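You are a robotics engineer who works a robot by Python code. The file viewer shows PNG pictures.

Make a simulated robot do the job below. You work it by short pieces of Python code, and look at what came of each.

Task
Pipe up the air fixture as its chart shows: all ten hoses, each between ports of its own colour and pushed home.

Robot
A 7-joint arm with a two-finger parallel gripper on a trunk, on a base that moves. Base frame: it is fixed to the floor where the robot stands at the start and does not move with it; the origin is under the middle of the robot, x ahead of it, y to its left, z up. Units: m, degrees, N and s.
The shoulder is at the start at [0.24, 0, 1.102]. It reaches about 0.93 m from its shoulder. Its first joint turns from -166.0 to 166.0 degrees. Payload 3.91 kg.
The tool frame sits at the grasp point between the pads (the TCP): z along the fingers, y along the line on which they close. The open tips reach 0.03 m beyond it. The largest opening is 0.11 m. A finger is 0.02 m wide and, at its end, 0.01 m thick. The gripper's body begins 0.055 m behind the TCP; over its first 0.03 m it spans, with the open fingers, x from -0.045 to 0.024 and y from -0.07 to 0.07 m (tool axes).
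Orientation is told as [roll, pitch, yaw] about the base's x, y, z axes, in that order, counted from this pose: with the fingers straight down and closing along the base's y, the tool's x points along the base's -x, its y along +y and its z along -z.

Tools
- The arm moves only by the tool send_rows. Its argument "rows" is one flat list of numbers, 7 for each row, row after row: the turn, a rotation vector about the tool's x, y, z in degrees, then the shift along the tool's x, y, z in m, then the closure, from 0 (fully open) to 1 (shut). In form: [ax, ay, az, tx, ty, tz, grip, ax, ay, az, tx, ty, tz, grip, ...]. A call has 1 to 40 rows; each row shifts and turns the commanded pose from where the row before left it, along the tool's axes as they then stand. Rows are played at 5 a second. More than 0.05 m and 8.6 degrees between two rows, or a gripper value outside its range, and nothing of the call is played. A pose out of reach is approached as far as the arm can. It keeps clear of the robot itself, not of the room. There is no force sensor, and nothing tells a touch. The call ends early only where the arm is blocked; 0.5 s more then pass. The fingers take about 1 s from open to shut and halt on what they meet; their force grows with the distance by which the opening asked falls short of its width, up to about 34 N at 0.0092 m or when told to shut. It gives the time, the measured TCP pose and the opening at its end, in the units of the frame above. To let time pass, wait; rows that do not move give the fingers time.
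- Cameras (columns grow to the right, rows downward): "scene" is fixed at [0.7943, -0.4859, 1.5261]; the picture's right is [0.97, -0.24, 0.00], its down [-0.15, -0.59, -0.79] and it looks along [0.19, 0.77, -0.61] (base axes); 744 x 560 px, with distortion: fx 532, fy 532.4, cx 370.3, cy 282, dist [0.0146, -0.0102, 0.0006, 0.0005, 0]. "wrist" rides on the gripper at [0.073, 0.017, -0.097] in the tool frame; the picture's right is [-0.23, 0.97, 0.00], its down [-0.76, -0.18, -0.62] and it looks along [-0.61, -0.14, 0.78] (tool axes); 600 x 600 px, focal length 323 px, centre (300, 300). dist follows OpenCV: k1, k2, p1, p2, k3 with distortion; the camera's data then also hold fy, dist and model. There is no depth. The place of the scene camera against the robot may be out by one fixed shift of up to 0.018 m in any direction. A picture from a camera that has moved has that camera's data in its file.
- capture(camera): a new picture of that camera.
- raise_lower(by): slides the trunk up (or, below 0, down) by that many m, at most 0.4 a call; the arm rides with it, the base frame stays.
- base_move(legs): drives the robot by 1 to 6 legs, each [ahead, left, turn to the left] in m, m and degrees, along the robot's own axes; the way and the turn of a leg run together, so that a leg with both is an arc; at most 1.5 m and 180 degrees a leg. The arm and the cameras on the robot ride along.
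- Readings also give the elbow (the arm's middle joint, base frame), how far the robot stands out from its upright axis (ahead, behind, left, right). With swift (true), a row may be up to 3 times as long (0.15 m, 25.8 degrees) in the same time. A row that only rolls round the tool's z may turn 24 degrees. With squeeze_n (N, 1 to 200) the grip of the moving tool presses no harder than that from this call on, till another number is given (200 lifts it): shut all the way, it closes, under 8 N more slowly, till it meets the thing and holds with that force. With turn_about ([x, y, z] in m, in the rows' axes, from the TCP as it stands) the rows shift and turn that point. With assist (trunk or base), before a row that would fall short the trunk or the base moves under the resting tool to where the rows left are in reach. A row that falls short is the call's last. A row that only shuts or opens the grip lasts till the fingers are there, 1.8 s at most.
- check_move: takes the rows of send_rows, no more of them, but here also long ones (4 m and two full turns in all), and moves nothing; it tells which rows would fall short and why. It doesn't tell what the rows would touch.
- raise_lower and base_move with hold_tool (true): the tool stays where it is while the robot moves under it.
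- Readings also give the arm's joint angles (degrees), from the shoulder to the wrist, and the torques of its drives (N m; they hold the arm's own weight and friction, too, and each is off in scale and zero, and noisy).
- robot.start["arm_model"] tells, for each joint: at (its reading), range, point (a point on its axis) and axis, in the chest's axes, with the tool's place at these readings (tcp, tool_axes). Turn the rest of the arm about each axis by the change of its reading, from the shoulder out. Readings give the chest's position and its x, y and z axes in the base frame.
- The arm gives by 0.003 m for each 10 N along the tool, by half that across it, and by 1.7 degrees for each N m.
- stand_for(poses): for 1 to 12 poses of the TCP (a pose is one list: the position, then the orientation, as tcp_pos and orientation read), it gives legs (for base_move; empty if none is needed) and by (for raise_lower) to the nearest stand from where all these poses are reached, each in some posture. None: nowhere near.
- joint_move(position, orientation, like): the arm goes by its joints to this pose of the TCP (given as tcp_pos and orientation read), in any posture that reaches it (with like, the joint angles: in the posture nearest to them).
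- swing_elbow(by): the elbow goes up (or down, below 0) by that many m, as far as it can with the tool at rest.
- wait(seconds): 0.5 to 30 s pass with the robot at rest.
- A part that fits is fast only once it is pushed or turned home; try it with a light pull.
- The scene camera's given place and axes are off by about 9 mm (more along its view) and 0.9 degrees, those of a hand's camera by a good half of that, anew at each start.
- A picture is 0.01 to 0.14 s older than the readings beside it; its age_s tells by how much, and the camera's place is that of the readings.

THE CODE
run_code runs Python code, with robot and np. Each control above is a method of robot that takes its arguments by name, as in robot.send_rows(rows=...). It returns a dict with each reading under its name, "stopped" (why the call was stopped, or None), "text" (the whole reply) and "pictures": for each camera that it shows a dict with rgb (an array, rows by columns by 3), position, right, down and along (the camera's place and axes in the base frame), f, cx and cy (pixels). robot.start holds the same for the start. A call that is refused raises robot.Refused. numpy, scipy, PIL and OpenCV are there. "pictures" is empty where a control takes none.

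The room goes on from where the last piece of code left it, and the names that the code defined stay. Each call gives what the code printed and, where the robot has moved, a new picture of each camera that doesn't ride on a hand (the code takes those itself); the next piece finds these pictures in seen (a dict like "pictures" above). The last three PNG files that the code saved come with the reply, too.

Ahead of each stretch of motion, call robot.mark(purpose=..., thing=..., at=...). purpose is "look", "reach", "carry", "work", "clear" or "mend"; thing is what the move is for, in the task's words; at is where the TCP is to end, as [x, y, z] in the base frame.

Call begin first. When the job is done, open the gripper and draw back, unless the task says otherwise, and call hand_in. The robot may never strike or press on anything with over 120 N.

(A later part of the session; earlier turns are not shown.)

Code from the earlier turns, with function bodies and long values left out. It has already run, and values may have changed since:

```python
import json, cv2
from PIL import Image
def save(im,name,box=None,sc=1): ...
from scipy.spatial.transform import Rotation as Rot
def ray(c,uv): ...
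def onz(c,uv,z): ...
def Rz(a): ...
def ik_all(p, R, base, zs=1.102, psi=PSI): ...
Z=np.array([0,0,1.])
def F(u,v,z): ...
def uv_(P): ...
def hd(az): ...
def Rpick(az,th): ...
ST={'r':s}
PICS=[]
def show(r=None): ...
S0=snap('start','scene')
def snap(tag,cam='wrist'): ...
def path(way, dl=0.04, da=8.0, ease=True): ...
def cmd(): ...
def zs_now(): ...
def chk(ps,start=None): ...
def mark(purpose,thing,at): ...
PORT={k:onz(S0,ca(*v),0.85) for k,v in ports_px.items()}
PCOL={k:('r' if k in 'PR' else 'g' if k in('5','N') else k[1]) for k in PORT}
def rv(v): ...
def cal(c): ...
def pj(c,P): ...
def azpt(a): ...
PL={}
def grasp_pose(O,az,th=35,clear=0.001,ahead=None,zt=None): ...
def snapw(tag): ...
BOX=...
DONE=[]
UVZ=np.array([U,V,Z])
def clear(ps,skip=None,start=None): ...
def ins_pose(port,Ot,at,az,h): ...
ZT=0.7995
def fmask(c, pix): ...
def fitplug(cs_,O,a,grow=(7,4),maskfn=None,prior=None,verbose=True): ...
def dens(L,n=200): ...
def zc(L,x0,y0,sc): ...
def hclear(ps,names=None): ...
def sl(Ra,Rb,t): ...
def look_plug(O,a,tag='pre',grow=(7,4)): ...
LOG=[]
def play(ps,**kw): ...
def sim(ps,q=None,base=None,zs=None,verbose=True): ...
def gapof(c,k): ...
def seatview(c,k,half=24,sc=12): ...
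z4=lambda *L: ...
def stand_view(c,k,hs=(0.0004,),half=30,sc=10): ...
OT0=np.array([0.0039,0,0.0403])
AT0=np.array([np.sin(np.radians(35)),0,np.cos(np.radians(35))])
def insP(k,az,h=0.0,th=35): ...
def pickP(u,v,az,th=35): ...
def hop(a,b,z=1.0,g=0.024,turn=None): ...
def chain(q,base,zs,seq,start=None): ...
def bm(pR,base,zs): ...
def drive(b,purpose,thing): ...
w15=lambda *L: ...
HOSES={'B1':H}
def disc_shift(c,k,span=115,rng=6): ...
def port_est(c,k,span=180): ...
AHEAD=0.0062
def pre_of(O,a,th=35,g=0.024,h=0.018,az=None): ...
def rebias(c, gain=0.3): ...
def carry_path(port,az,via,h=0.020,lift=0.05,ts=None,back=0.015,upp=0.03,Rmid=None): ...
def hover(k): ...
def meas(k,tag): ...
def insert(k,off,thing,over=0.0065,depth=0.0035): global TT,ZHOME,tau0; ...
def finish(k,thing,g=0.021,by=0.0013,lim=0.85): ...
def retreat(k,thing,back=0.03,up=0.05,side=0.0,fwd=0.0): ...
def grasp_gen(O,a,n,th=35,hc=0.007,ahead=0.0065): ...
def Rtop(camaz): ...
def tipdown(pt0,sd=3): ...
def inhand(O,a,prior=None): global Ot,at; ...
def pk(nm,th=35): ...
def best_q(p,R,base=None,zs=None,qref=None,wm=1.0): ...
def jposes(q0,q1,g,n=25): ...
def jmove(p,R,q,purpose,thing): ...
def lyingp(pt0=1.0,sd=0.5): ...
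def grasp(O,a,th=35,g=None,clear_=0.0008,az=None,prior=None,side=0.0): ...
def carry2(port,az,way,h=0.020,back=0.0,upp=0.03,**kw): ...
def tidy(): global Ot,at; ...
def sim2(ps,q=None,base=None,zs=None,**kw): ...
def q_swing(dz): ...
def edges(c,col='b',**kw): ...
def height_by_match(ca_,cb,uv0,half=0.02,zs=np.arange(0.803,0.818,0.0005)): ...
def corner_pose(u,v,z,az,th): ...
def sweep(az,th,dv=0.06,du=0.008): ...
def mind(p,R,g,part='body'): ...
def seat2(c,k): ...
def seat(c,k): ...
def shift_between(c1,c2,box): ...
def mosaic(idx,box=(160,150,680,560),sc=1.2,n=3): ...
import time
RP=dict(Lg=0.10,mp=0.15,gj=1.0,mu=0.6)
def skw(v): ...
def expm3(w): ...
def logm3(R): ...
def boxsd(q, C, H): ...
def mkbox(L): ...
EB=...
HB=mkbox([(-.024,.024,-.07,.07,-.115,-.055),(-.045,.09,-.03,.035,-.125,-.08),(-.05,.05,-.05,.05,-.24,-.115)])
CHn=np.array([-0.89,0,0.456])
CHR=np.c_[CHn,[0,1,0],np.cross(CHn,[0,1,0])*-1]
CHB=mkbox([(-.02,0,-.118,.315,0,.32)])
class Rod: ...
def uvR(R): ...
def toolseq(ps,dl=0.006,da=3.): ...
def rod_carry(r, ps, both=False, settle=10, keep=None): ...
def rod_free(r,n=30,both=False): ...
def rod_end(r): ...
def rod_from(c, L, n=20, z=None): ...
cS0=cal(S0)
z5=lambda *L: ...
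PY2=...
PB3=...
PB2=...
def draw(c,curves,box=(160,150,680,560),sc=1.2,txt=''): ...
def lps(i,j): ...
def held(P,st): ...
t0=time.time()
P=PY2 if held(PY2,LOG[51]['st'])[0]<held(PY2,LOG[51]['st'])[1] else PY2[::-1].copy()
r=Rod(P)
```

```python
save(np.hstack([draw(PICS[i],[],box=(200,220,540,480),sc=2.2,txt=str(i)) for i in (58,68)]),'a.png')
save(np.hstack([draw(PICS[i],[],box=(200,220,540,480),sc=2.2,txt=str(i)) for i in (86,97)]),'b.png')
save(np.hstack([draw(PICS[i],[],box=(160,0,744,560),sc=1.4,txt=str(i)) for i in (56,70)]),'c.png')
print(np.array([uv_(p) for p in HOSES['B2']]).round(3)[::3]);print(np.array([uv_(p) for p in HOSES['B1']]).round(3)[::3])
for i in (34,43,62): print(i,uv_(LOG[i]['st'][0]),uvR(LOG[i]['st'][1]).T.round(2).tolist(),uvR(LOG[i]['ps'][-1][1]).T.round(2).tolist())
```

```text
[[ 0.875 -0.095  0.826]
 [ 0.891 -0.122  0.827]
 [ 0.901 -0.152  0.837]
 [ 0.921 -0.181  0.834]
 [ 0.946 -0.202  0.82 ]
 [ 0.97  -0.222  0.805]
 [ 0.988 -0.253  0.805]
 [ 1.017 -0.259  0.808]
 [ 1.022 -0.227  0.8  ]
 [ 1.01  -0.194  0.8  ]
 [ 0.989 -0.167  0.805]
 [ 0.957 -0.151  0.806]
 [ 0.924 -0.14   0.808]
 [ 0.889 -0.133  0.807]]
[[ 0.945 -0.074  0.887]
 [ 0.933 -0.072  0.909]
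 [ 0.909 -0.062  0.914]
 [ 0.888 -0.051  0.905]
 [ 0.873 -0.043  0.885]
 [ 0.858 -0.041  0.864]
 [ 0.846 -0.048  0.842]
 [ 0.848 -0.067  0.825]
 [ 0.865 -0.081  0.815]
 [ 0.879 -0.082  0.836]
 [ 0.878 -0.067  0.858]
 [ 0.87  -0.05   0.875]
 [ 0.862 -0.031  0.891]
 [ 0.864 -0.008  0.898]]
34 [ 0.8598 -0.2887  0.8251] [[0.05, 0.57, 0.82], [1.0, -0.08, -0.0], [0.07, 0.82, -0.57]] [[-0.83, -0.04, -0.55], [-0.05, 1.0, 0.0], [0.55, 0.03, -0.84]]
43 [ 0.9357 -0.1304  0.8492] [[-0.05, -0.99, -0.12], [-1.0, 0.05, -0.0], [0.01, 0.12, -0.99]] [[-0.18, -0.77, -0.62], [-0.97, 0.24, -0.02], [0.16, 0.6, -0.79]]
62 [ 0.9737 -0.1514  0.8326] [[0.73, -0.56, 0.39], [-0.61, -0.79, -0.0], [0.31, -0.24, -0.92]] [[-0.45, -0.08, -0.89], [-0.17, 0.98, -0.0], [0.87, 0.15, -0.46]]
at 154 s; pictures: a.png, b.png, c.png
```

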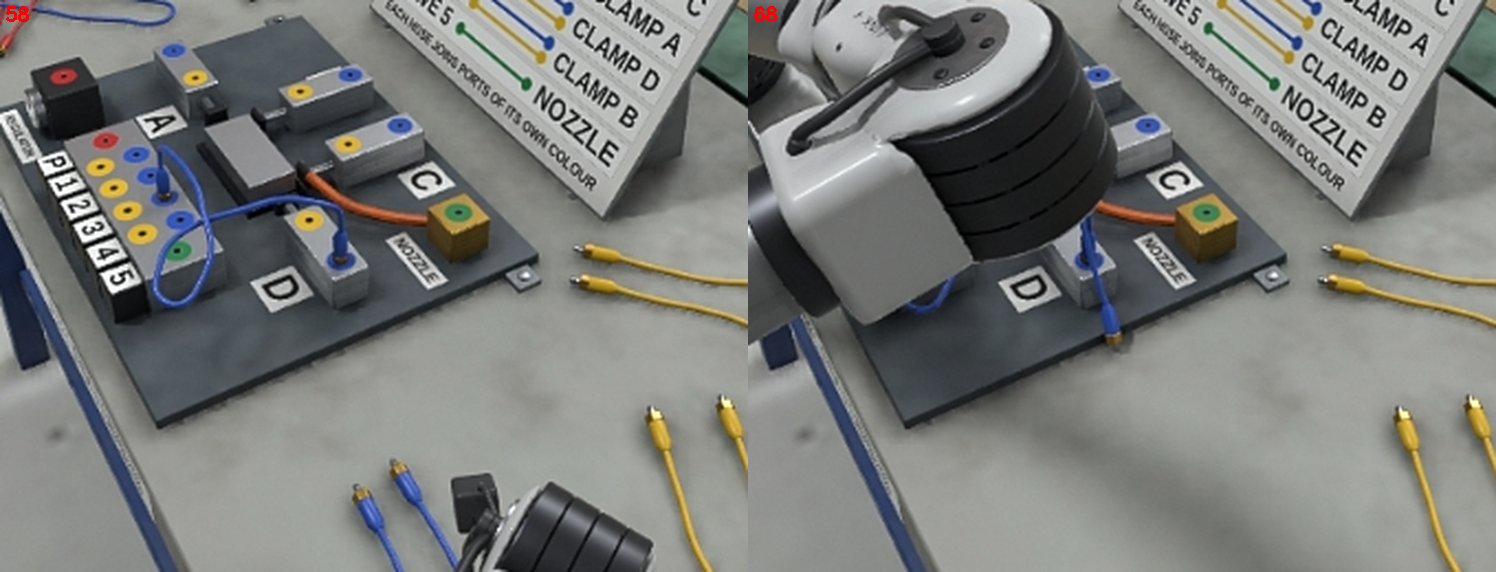

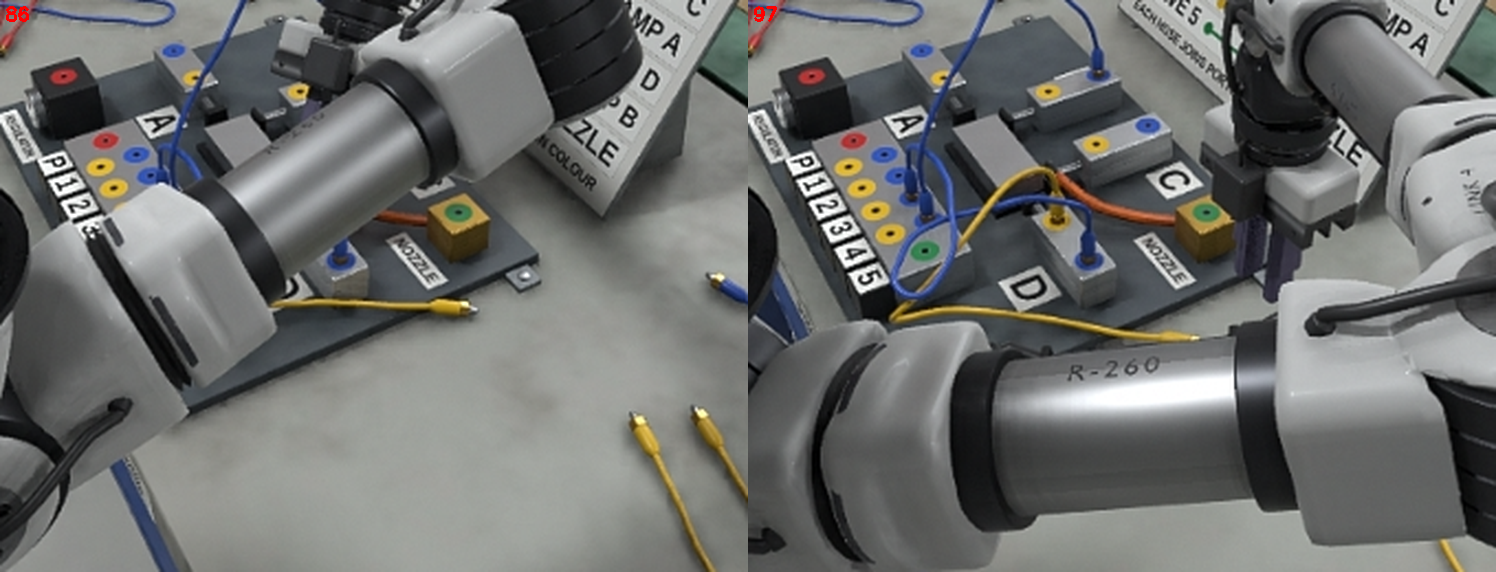

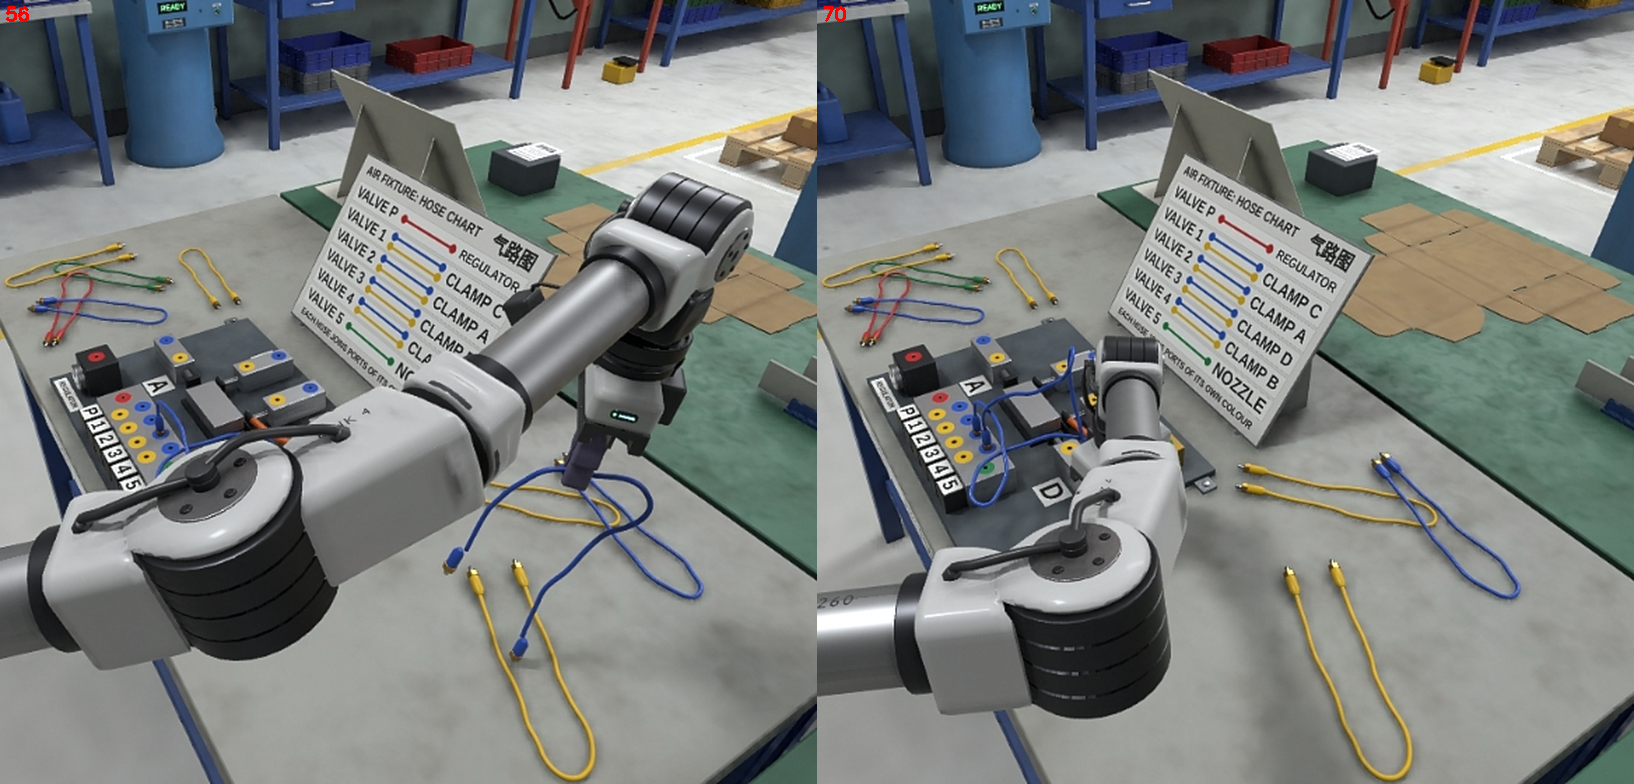

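```python
c56=cal(PICS[56]);z14=lambda *L:zc(L,160,0,1.4)
La=dens(z14((565,470),(535,473),(505,487),(480,515),(460,548),(450,567)),60);Lb=dens(z14((590,472),(625,477),(648,495),(645,518),(625,531),(595,536),(570,558),(552,590),(533,615),(522,640),(517,656)),100)
pL,RL=uv_(LOG[30]['ps'][-1][0]),uvR(LOG[30]['ps'][-1][1]);print(pL,RL.T.round(2))
def subrod(P,s0,dirn,n):
    Pd=dens(P,500);s=np.r_[0,np.cumsum(np.linalg.norm(np.diff(Pd,axis=0),axis=1))]
    if dirn<0: Pd=Pd[::-1];s=s[-1]-s[::-1];s0=s[-1]-s0
    ss=np.r_[s0-0.005,np.linspace(s0+0.005,s[-1]-0.032,n+1),s[-1]];return Rod(np.array([np.interp(ss,s,Pd[:,k]) for k in range(3)]).T)
def hang(P,s0,yaw,roll,pit):
    out=[];t0_=RL[:,0]*np.sign(RL[:,0]@[-1,0,0]);up=-RL[:,2];Rf=np.c_[up,np.cross(t0_,up),t0_]@rv(np.radians([yaw,0,0]))@rv(np.radians([0,pit,0]))@rv(np.radians([0,0,roll]));c_=pL+RL[:,2]*0.022
    for dirn,n in((-1,7),(1,14)):
        r=subrod(P,s0,dirn,n);R_=Rf if dirn<0 else Rf@np.diag([1.,-1,-1]);r.R=(R_@r.R[0].T)@r.R;r.x0=c_-R_[:,2]*0.005
        for _ in range(5): r.step(r.x0,r.R[0],it=12,visc=0.02)
        out.append(r.nodes())
    return out
def hres(x,P):
    RP['Lg'],RP['mp']=x[0],abs(x[1]);o=hang(P,x[2],x[3],x[4],x[5]);res=[]
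    for N_,L in zip(o,(La,Lb)):
        u=dens(pj(c56,N_@UVZ),80);res+=[np.array([np.linalg.norm(u-p,axis=1).min() for p in L[::6]]),(u[-1]-L[-1])*2]
    return np.concatenate(res+[[x[3]/10,x[4]/10,x[5]/10]])
from scipy.optimize import least_squares
T=[]
for P in(PB2,PB2[::-1].copy()):
    t0=time.time();f=least_squares(hres,[0.1,0.1,0.17,0,0,0],args=(P,),x_scale=[.01,.05,.01,5,5,5],diff_step=None,max_nfev=15,jac=lambda x,P:np.array([(hres(x+d,P)-hres(x-d,P))/2/abs(d).max() for d in np.diag([.002,.01,.003,1.5,1.5,1.5])]).T);print(f.x.round(3),f.cost,time.time()-t0)
    hres(f.x,P);T.append(draw(PICS[56],[(n,(255,0,0)) for n in hang(P,*f.x[2:])],box=(440,280,680,520),sc=3))
save(np.hstack(T),'a.png')
```

```text
[ 1.07 -0.41  1.09] [[-0.68  0.73  0.09]
 [ 0.73  0.68  0.  ]
 [-0.06  0.06 -1.  ]]
[  0.148   0.692   0.189   3.179 111.317  -2.441] 207.8580097172689 12.133986711502075
[ 0.149  0.752  0.192  1.86  -8.565 -0.828] 127.87324011496094 14.86009955406189
at 154 s; pictures: a.png
```

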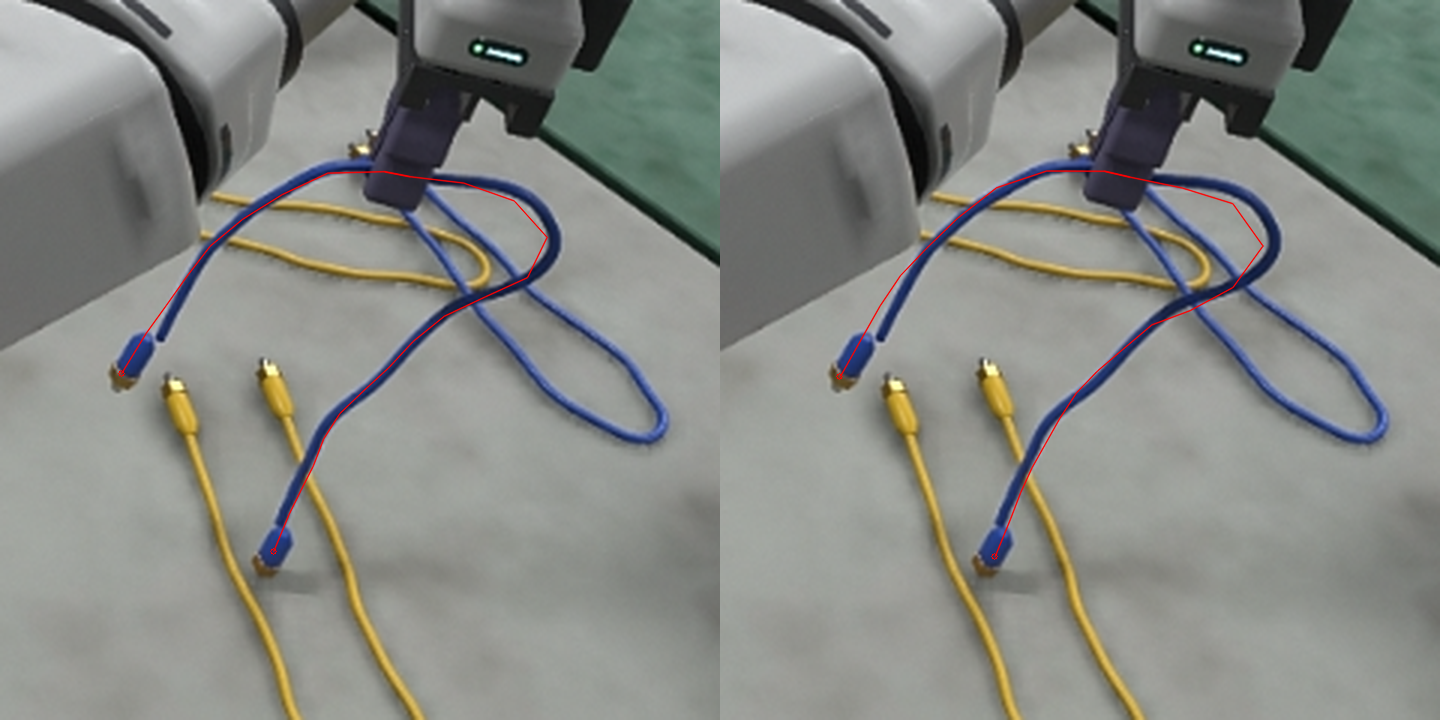

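```python
def place(P,O,az):
    # put rest shape P (uvz) with end 0 at O, its tip pointing to az
    t=P[0]-P[1];d=np.radians(az)-np.arctan2(t[1],t[0]);Q=(P-P[0])@Rz(d).T+O;Q[:,2]=ZT+0.0062;return Q
B1c=np.array([uv_(p) for p in HOSES['B1']])
def test(Lg,mp,mu,gj):
    RP.update(Lg=Lg,mp=mp,mu=mu,gj=gj);T=[]
    r=Rod(PY2[::-1].copy());rod_free(r,5);rod_carry(r,lps(51,51));e1=rod_end(r);n1=r.nodes();rod_carry(r,lps(52,55));rod_free(r,20)
    T.append(draw(PICS[92],[(n1,(255,0,0)),(r.nodes(),(0,255,0))],box=(200,220,540,480),sc=1.5,txt=str((Lg,mp,mu,gj))));e2=rod_end(r)
    st=LOG[34]['st'];O=uv_(st[0]+st[1]@OT0);P=place(PB2,O,85)
    if P[-1,0]<P[0,0]: P=place(PB2[::-1].copy(),O,85)
    r=Rod(P);r.done=['3b','Db'];rod_free(r,5);rod_carry(r,lps(34,38));rod_free(r,20);print((Lg,mp,mu,gj),e1,e2,rod_end(r))
    T.append(draw(PICS[70],[(r.nodes(),(0,255,0))],box=(200,220,540,480),sc=1.5));return np.vstack(T)
t0=time.time();save(np.hstack([test(*a) for a in [(0.148,0.7,0.6,1.0),(0.148,0.7,0.3,1.0),(0.13,0.45,0.4,0.7)]]),'a.png');print(time.time()-t0)
```

```text
(0.148, 0.7, 0.6, 1.0) (array([ 1.108, -0.15 ,  0.807]), -25, -48) (array([ 1.108, -0.143,  0.805]), -72, -27) (array([ 0.909, -0.214,  0.806]), -95, -35)
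(0.148, 0.7, 0.3, 1.0) (array([ 1.024, -0.142,  0.805]), -9, -29) (array([ 1.008, -0.133,  0.805]), -13, -24) (array([ 0.913, -0.146,  0.806]), -32, -38)
(0.13, 0.45, 0.4, 0.7) (array([ 1.101, -0.142,  0.805]), -2, -12) (array([ 1.089, -0.138,  0.805]), -3, -6) (array([ 0.931, -0.18 ,  0.805]), -35, -17)
9.766358375549316
at 154 s; pictures: a.png
```

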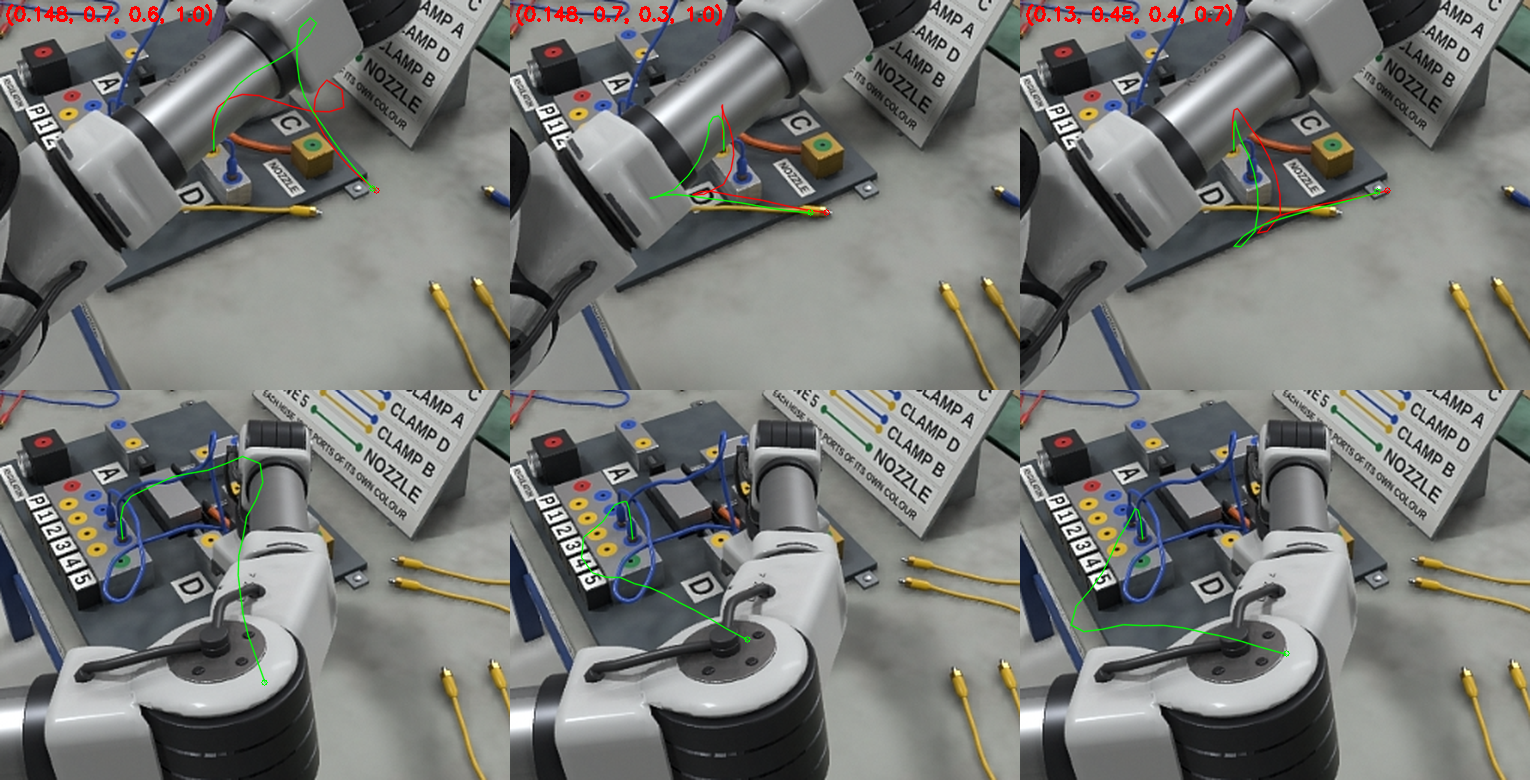

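```python
RP.update(Lg=0.143,mp=0.62,mu=0.28,gj=1.0);Snow=PICS[107];cN=cal(Snow);z2=lambda *L:zc(L,0,0,2)
PB3n=rod_from(cN,z2((1052,695),(1080,712),(1130,752),(1180,790),(1230,825),(1275,850),(1305,856),(1318,842),(1305,812),(1270,780),(1230,750),(1190,708),(1155,674),(1131,653)))
PY1n=rod_from(cN,z2((979,822),(995,855),(1015,910),(1040,955),(1065,1000),(1080,1060),(1105,1105),(1145,1115),(1170,1085),(1160,1035),(1125,980),(1110,935),(1080,890),(1055,848),(1036,818)))
print(PB3n[[0,-1]],{k:(uv_(v[0]),azpt(v[1])) for k,v in PL.items()})
# installed hoses
def onplane(c,px,A,Bp):
    n=np.cross(Bp-A,Z);d=ray(c,px);return c['position']+d*((A-c['position'])@n)/(d@n)
c97=cal(PICS[97]);zz=lambda *L:zc(L,160,150,1.2)
HB2=np.array([uv_(onplane(c97,p,PORT['4b'],PORT['Bb'])) for p in zz((144,196),(141,175),(146,150),(160,120),(176,95),(185,70),(190,53),(198,70),(215,85),(232,100),(237,112))]);print(HB2.round(3))
HC={'B2':dens(HB2,25)}
save(draw(Snow,[(HC['B2'],(255,0,0)),(B1c,(0,255,0))],box=(200,150,540,400),sc=4),'a.png')
# arm: retreat and reach
p0,R0c,g0=cmd();ret=[cmd(),(p0-0.02*R0c[:,2]+0.003*Z,R0c,g0),(p0-0.05*R0c[:,2]+0.012*Z,R0c,g0)]
ps=path(ret);sim(ps);print(chk(ps))
for nm in('B3a','B3b'):
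    pre=pre_of(*PL[nm]);Q,EL=ik_all(pre[0],pre[1],ST['r']['robot x, y, heading'],zs_now());m=(Q[:,2]<0)&(Q[:,5]>0)&(Q[:,1]>0)&(EL[:,2]>0.97);print(nm,Q[m][::4].round())
for az in(0,30,45,60,90,120,135,150):
    p,R=insP('Cb',az)
    try: print(az,best_q(p,R).round(),end=' ');clear([(p,R,0.02)])
    except Exception as e: print(az,'none')
```

```text
length 0.516
length 0.521
[[ 1.2324 -0.2177  0.8057]
 [ 1.3395 -0.2126  0.8057]] {'B1u': (array([ 1.0378, -0.234 ,  0.8105]), (np.float64(37.26996998558662), np.float64(-3.8558125608218035))), 'B1l': (array([ 1.052 , -0.1644,  0.806 ]), (np.float64(25.43079373352858), np.float64(1.8435333525953428))), 'B2a': (array([ 0.8633, -0.2528,  0.8061]), (np.float64(85.8880500171326), np.float64(2.4973762617998227))), 'B2b': (array([ 0.8966, -0.2477,  0.8061]), (np.float64(87.9213444099549), np.float64(1.2299652890532242))), 'Y1a': (array([ 1.0745, -0.3015,  0.8061]), (np.float64(75.1600869366888), np.float64(0.9081053787322898))), 'Y1b': (array([ 1.1187, -0.3199,  0.8061]), (np.float64(76.25684109466732), np.float64(0.917094474747669))), 'Y2a': (array([ 1.1286, -0.1621,  0.806 ]), (np.float64(131.84262637934225), np.float64(1.2655784904869951))), 'Y2b': (array([ 1.1552, -0.1336,  0.806 ]), (np.float64(132.14016338311743), np.float64(1.695638430712998))), 'B2l': (array([ 0.8544, -0.1299,  0.8061]), (np.float64(175.74700456208748), np.float64(-4.368809255779148))), 'f': (array([ 0.9933, -0.1673,  0.8064]), (np.float64(-37.51101624421786), np.float64(-6.562009459642998))), 'B3a': (array([ 1.2295, -0.2172,  0.8061]), (np.float64(101.36958163206685), np.float64(1.0189130695135606))), 'B3b': (array([ 1.337 , -0.2137,  0.8061]), (np.float64(83.58410667310403), np.float64(1.016947508331873)))}
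[[0.846 0.03  0.869]
 [0.846 0.03  0.911]
 [0.862 0.039 0.947]
 [0.895 0.056 0.979]
 [0.931 0.075 1.   ]
 [0.954 0.087 1.031]
 [0.967 0.093 1.053]
 [0.982 0.101 1.016]
 [1.019 0.121 0.967]
 [1.061 0.143 0.911]
 [1.074 0.149 0.878]]
n 2 q [ -40.  111. -118.  133. -113.  115.  -19.] margin 0 (j6 row 1) maxstep 4 arm clear 173 ('fore', 'box2', 0) elbow [ 0.85 -0.07  1.22]
every row is in reach
B3a [[  23.   99. -145.   50.   16.   75. -119.]
 [  29.   93. -127.   50.   -4.   74. -110.]
 [  33.   85. -109.   50.  -24.   76. -102.]
 [  34.   77.  -91.   50.  -44.   81.  -94.]
 [  33.   69.  -72.   50.  -63.   88.  -89.]]
B3b []
0 [   3.   94. -101.  104. -123.   87.  -75.] clear {'fing': (3, 'box7', 0), 'body': (64, 'box7', 0), 'cam': (54, 'box9', 0), 'wrist': (93, 'Dy', 0)} of 1
30 [  15.   86.  -95.  111. -128.   74. -107.] clear {'fing': (3, 'box7', 0), 'body': (64, 'box7', 0), 'cam': (21, 'Dy', 0), 'wrist': (79, 'Dy', 0)} of 1
45 [  20.   86.  -95.  112. -123.   64. -125.] clear {'fing': (3, 'box7', 0), 'body': (65, 'box7', 0), 'cam': (25, 'Dy', 0), 'wrist': (83, 'Dy', 0)} of 1
60 [  22.   94. -101.  109. -110.   48. -143.] clear {'fing': (3, 'box7', 0), 'body': (65, 'Dy', 0), 'cam': (36, 'Db', 0), 'wrist': (94, 'Dy', 0)} of 1
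90 [  19.  105. -111.   98.  -61.   35.  154.] clear {'fing': (3, 'box7', 0), 'body': (67, 'Dy', 0), 'cam': (52, 'box8', 0), 'wrist': (107, 'box8', 0)} of 1
120 [ 15.  80. -86.  81. -71.  73. 121.] clear {'fing': (3, 'box7', 0), 'body': (67, 'box8', 0), 'cam': (71, 'box8', 0), 'wrist': (96, 'chart', 0)} of 1
135 [  9.  86. -93.  70. -58.  78. 101.] clear {'fing': (3, 'box7', 0), 'body': (66, 'chart', 0), 'cam': (52, 'chart', 0), 'wrist': (71, 'chart', 0)} of 1
150 [   2.   91. -101.   59.  -48.   85.   82.] clear {'fing': (3, 'box7', 0), 'body': (65, 'chart', 0), 'cam': (26, 'chart', 0), 'wrist': (51, 'chart', 0)} of 1
at 154 s; pictures: scene, a.png
```

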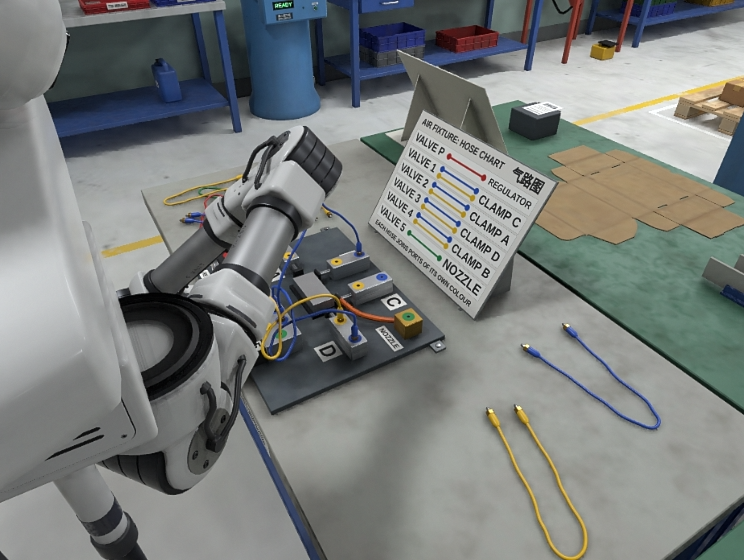

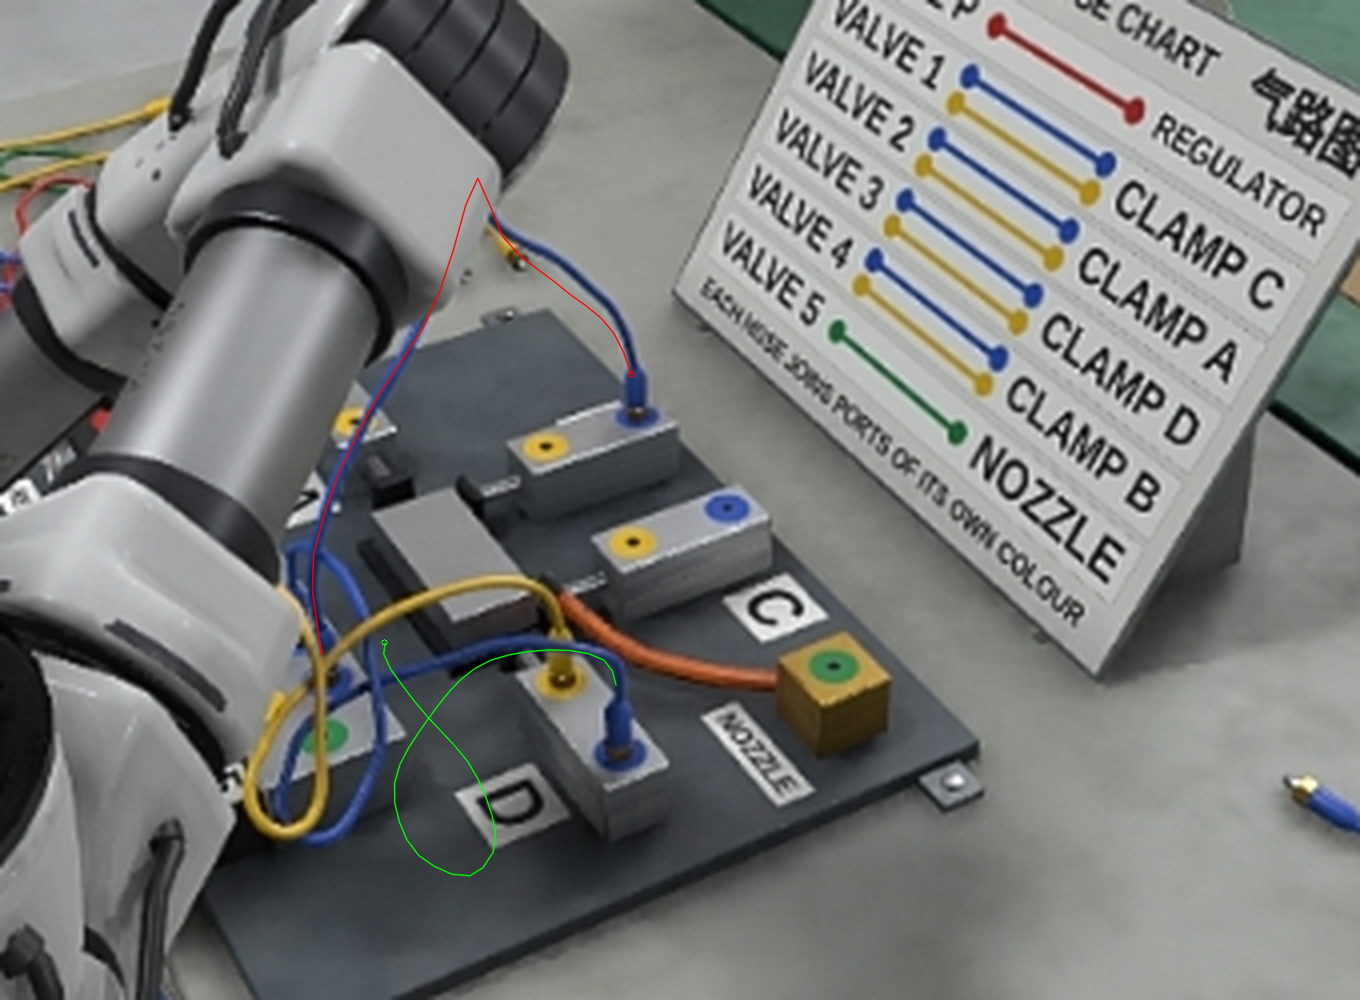

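```python
ENS=[(0.143,0.62,0.28,1.0),(0.135,0.55,0.35,0.8),(0.15,0.7,0.22,1.0),(0.143,0.62,0.42,1.2)]
def plan_view(curves,box=(0.70,1.42,-0.5,0.45),px=900,txt=''):
    u0,u1,v0,v1=box;T=lambda P:np.int32(np.c_[(v1-P[:,1])*px,(u1-P[:,0])*px]*16);I=np.full((int((u1-u0)*px),int((v1-v0)*px),3),225,np.uint8)
    for b,col in zip(EB[1:]+[(1.193,1.33,-.118,.315)],[110]+[170]*20):
        cv2.fillPoly(I,[T(np.array([[b[0],b[2]],[b[1],b[2]],[b[1],b[3]],[b[0],b[3]]]))],(col,)*3,cv2.LINE_AA,4)
    for k,P in PORT.items(): cv2.circle(I,tuple((T(uv_(P)[None])[0]//16).tolist()),5,dict(b=(0,0,255),y=(230,200,0),r=(255,0,0),g=(0,160,0))[PCOL[k]],-1)
    cv2.polylines(I,[T(np.array([[.725,-.62],[.725,.78],[1.45,.78]]))],False,(0,0,0),1,cv2.LINE_AA,4)
    for P,col in curves:
        u=T(P)
        for i in range(len(P)-1): cv2.line(I,tuple(u[i].tolist()),tuple(u[i+1].tolist()),col,int(np.clip(1+(P[i,2]-ZT)*20,1,6)),cv2.LINE_AA,4)
        cv2.circle(I,tuple((u[-1]//16).tolist()),5,col,1)
    cv2.putText(I,txt,(5,20),0,0.6,(0,0,0),2);return I
ECOL=[(255,0,0),(0,150,0),(255,0,255),(0,160,200)]
def ens(P,rest,ps,port,others=(),E=ENS,post=None):
    out=[];h=(ps[-1][0]-0.02*Z,ps[-1][1],0)
    for e in E:
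        RP.update(zip(('Lg','mp','mu','gj'),e));r=Rod(P,rest);r.done=list(DONE);r.others=list(others);rod_free(r,3);rod_carry(r,list(ps)+[h],settle=8);rod_free(r,15);out.append(r);print('   ',rod_end(r),'top',r.nodes()[:,2].max().round(2))
    RP.update(zip(('Lg','mp','mu','gj'),ENS[0]));return out
def Ry(camaz,tilt):
    # tilt<0: camera on top (pick), tilt>0: camera underneath (insert)
    return Rpick(camaz,90+tilt)
def cpath(start,port,az,way,h=0.02,back=0.0,upp=0.03,Ot_=None,at_=None,**kw):
    ph,Rh=ins_pose(port,OT0 if Ot_ is None else Ot_,AT0 if at_ is None else at_,az,h)
    return path([(start[0],start[1],0)]+[(F(*p),R,0) for p,R in way]+[(ph+upp*Z-back*hd(az),Rh,0),(ph,Rh,0)],**kw)
O,a=PL['B3a'];st=grasp_pose(O,101.4,35,0.0008,ahead=AHEAD);print(uv_(st[0]));qg=np.array([33,85,-109,50,-24,76,-102.])
opts={'A45':(45,[((1.232,-0.25,0.87),Ry(108,-48)),((1.19,-0.2,0.93),Ry(160,-10)),((1.10,-0.07,0.95),Ry(210,22))]),
 'B135':(135,[((1.232,-0.25,0.87),Ry(94,-48)),((1.2,-0.2,0.93),Ry(30,-10)),((1.13,-0.06,0.95),Ry(-30,22))]),
 'B100':(100,[((1.232,-0.25,0.87),Ry(94,-48)),((1.19,-0.2,0.93),Ry(10,-10)),((1.11,-0.06,0.95),Ry(-60,22))])}
T=[]
for nm,(az,way) in opts.items():
    ps=cpath(st,'Cb',az,way);print(nm);sim(ps,qg);clear(ps);rs=ens(PB3n,PB3,[(st[0],st[1],0)]+ps,'Cb',[HC['B2']]);T.append(plan_view([(r.nodes(),c_) for r,c_ in zip(rs,ECOL)],box=(0.72,1.42,-0.45,0.25),txt=nm))
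save(np.hstack(T),'a.png')
```

```text
[ 1.2366 -0.2524  0.8251]
A45
n 22 q [  13.  116. -115.  112. -111.   39. -110.] margin 1 (j2 row 17) maxstep 9 arm clear 114 ('fore', 'chart', 8) elbow [ 0.94 -0.36  1.25]
clear {'fing': (18, 'box0', 0), 'body': (44, 'box0', 0), 'cam': (45, 'Dy', 21), 'wrist': (82, 'box0', 0)} of 22
    (array([ 1.336, -0.112,  0.805]), 5, -20) top 0.92
    (array([ 1.35 , -0.134,  0.804]), -8, -11) top 0.91
    (array([ 1.354, -0.095,  0.805]), 14, -21) top 0.92
    (array([ 1.33 , -0.152,  0.804]), -17, -13) top 0.91
B135
n 24 q [   2.  110. -128.   71.  -16.   64.   82.] margin 0 (j2 row 12) maxstep 15 arm clear 94 ('fore', 'chart', 23) elbow [ 0.96 -0.3   1.21]
clear {'fing': (18, 'box0', 0), 'body': (45, 'box0', 0), 'cam': (46, 'chart', 16), 'wrist': (80, 'chart', 23)} of 24
    (array([ 1.15 , -0.147,  0.805]), -36, -22) top 0.96
    (array([ 1.189, -0.167,  0.804]), -35, -15) top 0.94
    (array([ 1.121, -0.118,  0.807]), -36, -39) top 1.0
    (array([ 1.18 , -0.161,  0.805]), -35, -21) top 0.96
B100
n 28 q [  11.  118. -126.   93.  -21.   33.  116.] margin 0 (j2 row 15) maxstep 17 arm clear 123 ('fore', 'box0', 0) elbow [ 0.94 -0.35  1.25]
clear {'fing': (18, 'box0', 0), 'body': (44, 'box0', 0), 'cam': (74, 'box8', 27), 'wrist': (82, 'box0', 0)} of 28
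    (array([ 1.101, -0.139,  0.805]), -39, -25) top 0.97
    (array([ 1.134, -0.155,  0.804]), -36, -16) top 0.95
    (array([ 1.083, -0.129,  0.807]), -51, -40) top 1.0
    (array([ 1.125, -0.15 ,  0.805]), -39, -22) top 0.96
at 154 s; pictures: a.png
```

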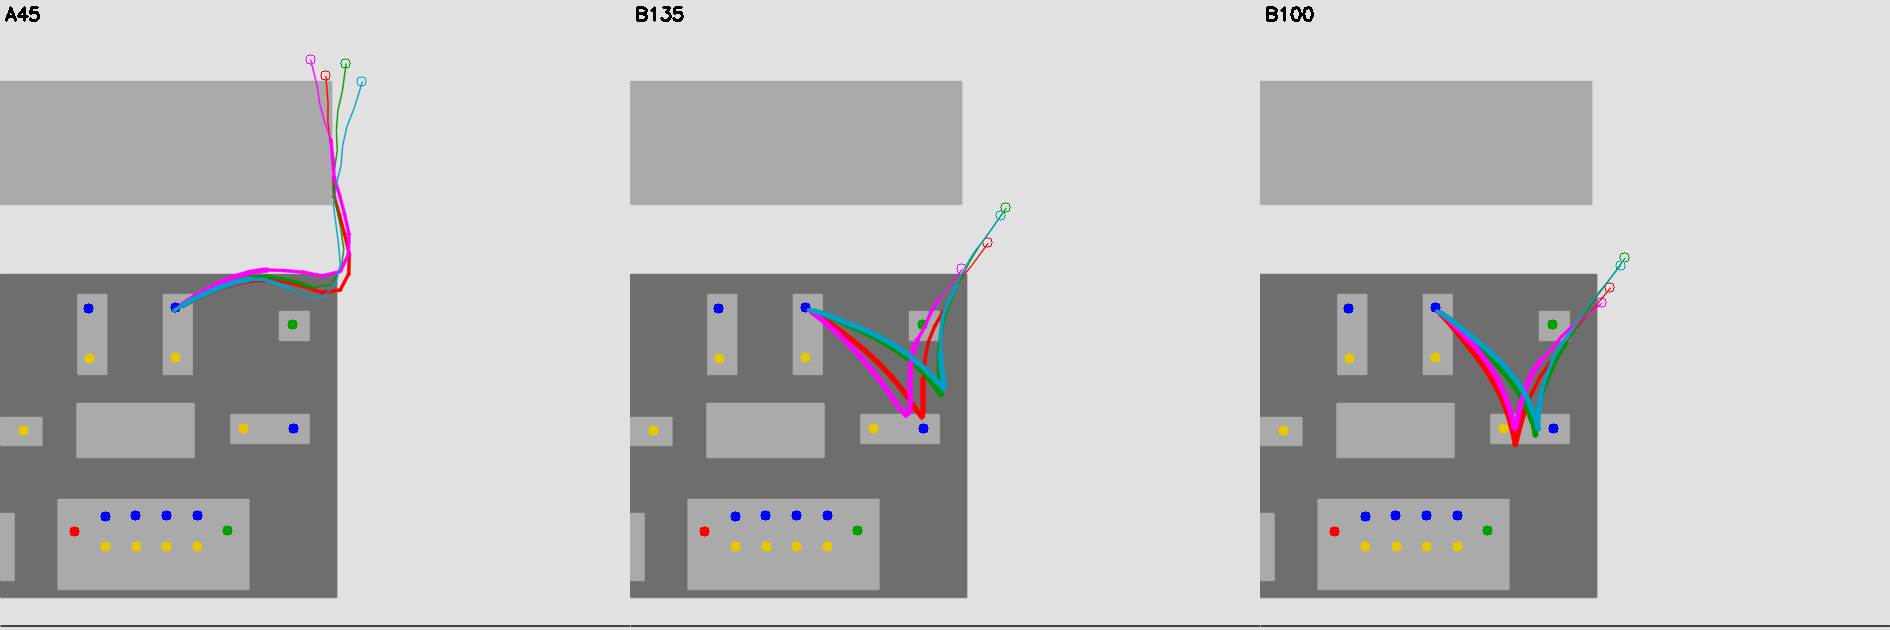

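```python
p0,R0c,g0=cmd();print(uv_(p0),azpt(R0c[:,2]))
Ra=Ry(190,56);Rb_=Ry(186,40)
w1=(p0-0.018*R0c[:,2]+0.003*Z,sl(R0c,Ra,.45),g0);w2=(p0-0.04*R0c[:,2]+0.018*Z,Ra,g0);w3=(F(0.745,0.04,0.97),Rb_,0.022)
pre=pre_of(*PL['B3a'])
psA=path([cmd(),w1,w2,w3],dl=0.03);q1,_,_=sim(psA);clear(psA,skip='3y');print(chk(psA))
psB=path([w3,(F(0.84,-0.06,1.03),Ry(165,15),.024),(F(1.05,-0.2,1.0),Ry(125,-22),.024),(pre[0]+F(0,-.012,.04),Ry(102,-52),.024),pre]);sim(psB,q1);clear(psB)
ps=path([cmd(),w1,w2,w3,(F(0.84,-0.06,1.03),Ry(165,15),.024),(F(1.05,-0.2,1.0),Ry(125,-22),.024),(pre[0]+F(0,-.012,.04),Ry(102,-52),.024),pre]);sim(ps);clear(ps,skip='3y');print(chk(ps))
HOSES['B2']=HC['B2']@UVZ;hclear(ps,['B2']);print(sim2(ps).round()[::2]);print(np.array([uv_(p[0]) for p in ps]).round(3)[:10])
```

```text
[0.7885 0.0606 0.8806] (np.float64(9.910521322110927), np.float64(-27.499865781855203))
n 5 q [-22. 115. -96. 135. -97. 103. -31.] margin 5 (j6 row 1) maxstep 8 arm clear 163 ('fore', 'box2', 0) elbow [ 0.9  -0.16  1.25]
clear {'fing': (12, 'box2', 0), 'body': (54, 'box2', 0), 'cam': (80, 'box0', 0), 'wrist': (121, 'box2', 0)} of 5
every row is in reach
n 19 q [ 33.  68. -70.  50. -65.  88. -89.] margin 9 (j2 row 0) maxstep 10 arm clear 94 ('elbow', 'box0', 18) elbow [ 0.91 -0.47  0.98]
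clear {'fing': (17, 'box0', 18), 'body': (39, 'box0', 18), 'cam': (149, 'chart', 15), 'wrist': (75, 'box0', 18)} of 19
n 23 q [ 33.  68. -70.  50. -65.  89. -89.] margin 5 (j6 row 0) maxstep 10 arm clear 94 ('elbow', 'box0', 22) elbow [ 0.91 -0.47  0.98]
clear {'fing': (15, 'box2', 0), 'body': (39, 'box0', 22), 'cam': (86, 'box0', 0), 'wrist': (75, 'box0', 22)} of 23
every row is in reach
hose clear {'B2': (42, 'fing', 0, [0.85, 0.03, 0.88])}
[[ -37.  110. -121.  132. -118.  109.  -22.]
 [ -28.  115. -103.  135. -103.  105.  -28.]
 [ -14.  114.  -89.  135.  -90.  101.  -34.]
 [   4.  111.  -77.  135.  -81.  100.  -41.]
 [  20.  105.  -73.  133.  -76.  100.  -46.]
 [  32.   98.  -72.  127.  -74.  100.  -51.]
 [  40.   92.  -73.  118.  -72.   99.  -56.]
 [  44.   86.  -73.  107.  -70.   97.  -60.]
 [  44.   81.  -73.   92.  -69.   95.  -65.]
 [  41.   77.  -72.   75.  -68.   93.  -73.]
 [  35.   73.  -70.   56.  -66.   91.  -83.]
 [  33.   68.  -70.   50.  -65.   89.  -89.]]
[[ 0.773  0.058  0.892]
 [ 0.752  0.053  0.924]
 [ 0.746  0.047  0.952]
 [ 0.745  0.039  0.971]
 [ 0.754  0.024  0.99 ]
 [ 0.776 -0.001  1.008]
 [ 0.802 -0.026  1.021]
 [ 0.831 -0.052  1.029]
 [ 0.858 -0.075  1.03 ]
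 [ 0.886 -0.097  1.028]]
at 154 s; pictures: scene
```

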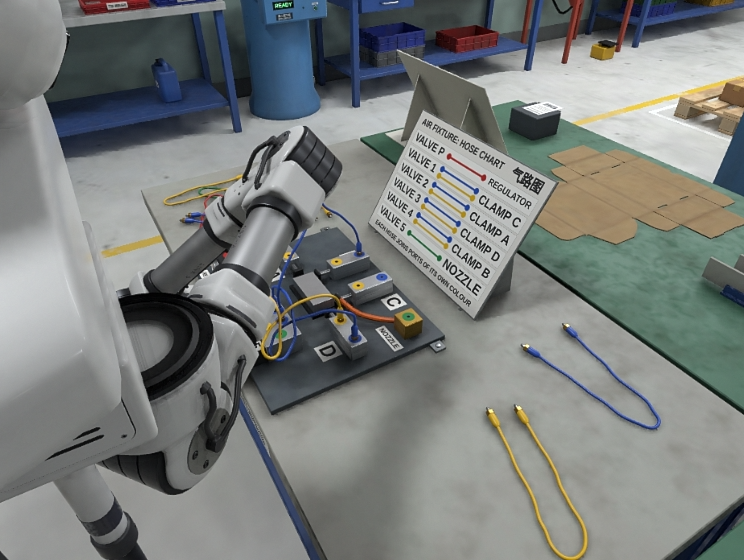

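```python
mark('clear','yellow hose at valve 3',w3[0]);play(psA);show();Wa=snapw('off');Sa=snap('off','scene');save(Wa['rgb'],'c.png',None,1.5)
ps=path([cmd(),(F(0.84,-0.06,1.03),Ry(165,15),.024),(F(1.05,-0.2,1.0),Ry(125,-22),.024),(pre[0]+F(0,-.012,.04),Ry(102,-52),.024),pre]);q_,m_,cl_=sim(ps);t_=chk(ps);print(t_)
if t_.startswith('every') and cl_>0.05:
    mark('reach','blue hose for clamp C',pre[0]);play(ps);show()
    O,a=PL['B3a'];c,O,a=look_plug(O,a);print(rebias(c));O,a=fitplug([cal(c)],O,a,prior=lyingp(1),maskfn=fmask)
    Sb=snap('pre','scene');save(Sb['rgb'],'b.png',(170,150,560,430),4)
```

```text
t 155.9 uvz [0.7457 0.0407 0.9686] ori [0.1, -40.2, 22.0] gap 0.0218 q [-23.4, 113.8, -96.3, 133.9, -97.3, 103.8, -31.2] elbow [ 0.9025 -0.1567  1.2437] base [0.4435, -0.1988, 16.4] chest z 1.1041 stopped None
n 19 q [ 33.  68. -69.  50. -65.  89. -89.] margin 10 (j2 row 0) maxstep 10 arm clear 94 ('elbow', 'box0', 18) elbow [ 0.91 -0.47  0.98]
every row is in reach
t 160.2 uvz [ 1.2363 -0.2533  0.8427] ori [0.2, 55.1, -62.3] gap 0.0236 q [33.4, 68.6, -72.8, 51.3, -62.1, 86.8, -88.9] elbow [ 0.9133 -0.4784  0.9802] base [0.4435, -0.1988, 16.4] chest z 1.1015 stopped None
O [ 1.2284 -0.2178  0.8061] az,pitch [101.6   1.9] sd [0.1 0.2 0.1] [0.3 1.3] shift []
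[-0.6588 -0.529  -0.2131]
O [ 1.2284 -0.2179  0.8061] az,pitch [101.7   1.1] sd [0.1 0.1 0.1] [0.2 0.5] shift []
at 160 s; pictures: scene, c.png, a.png, b.png
```

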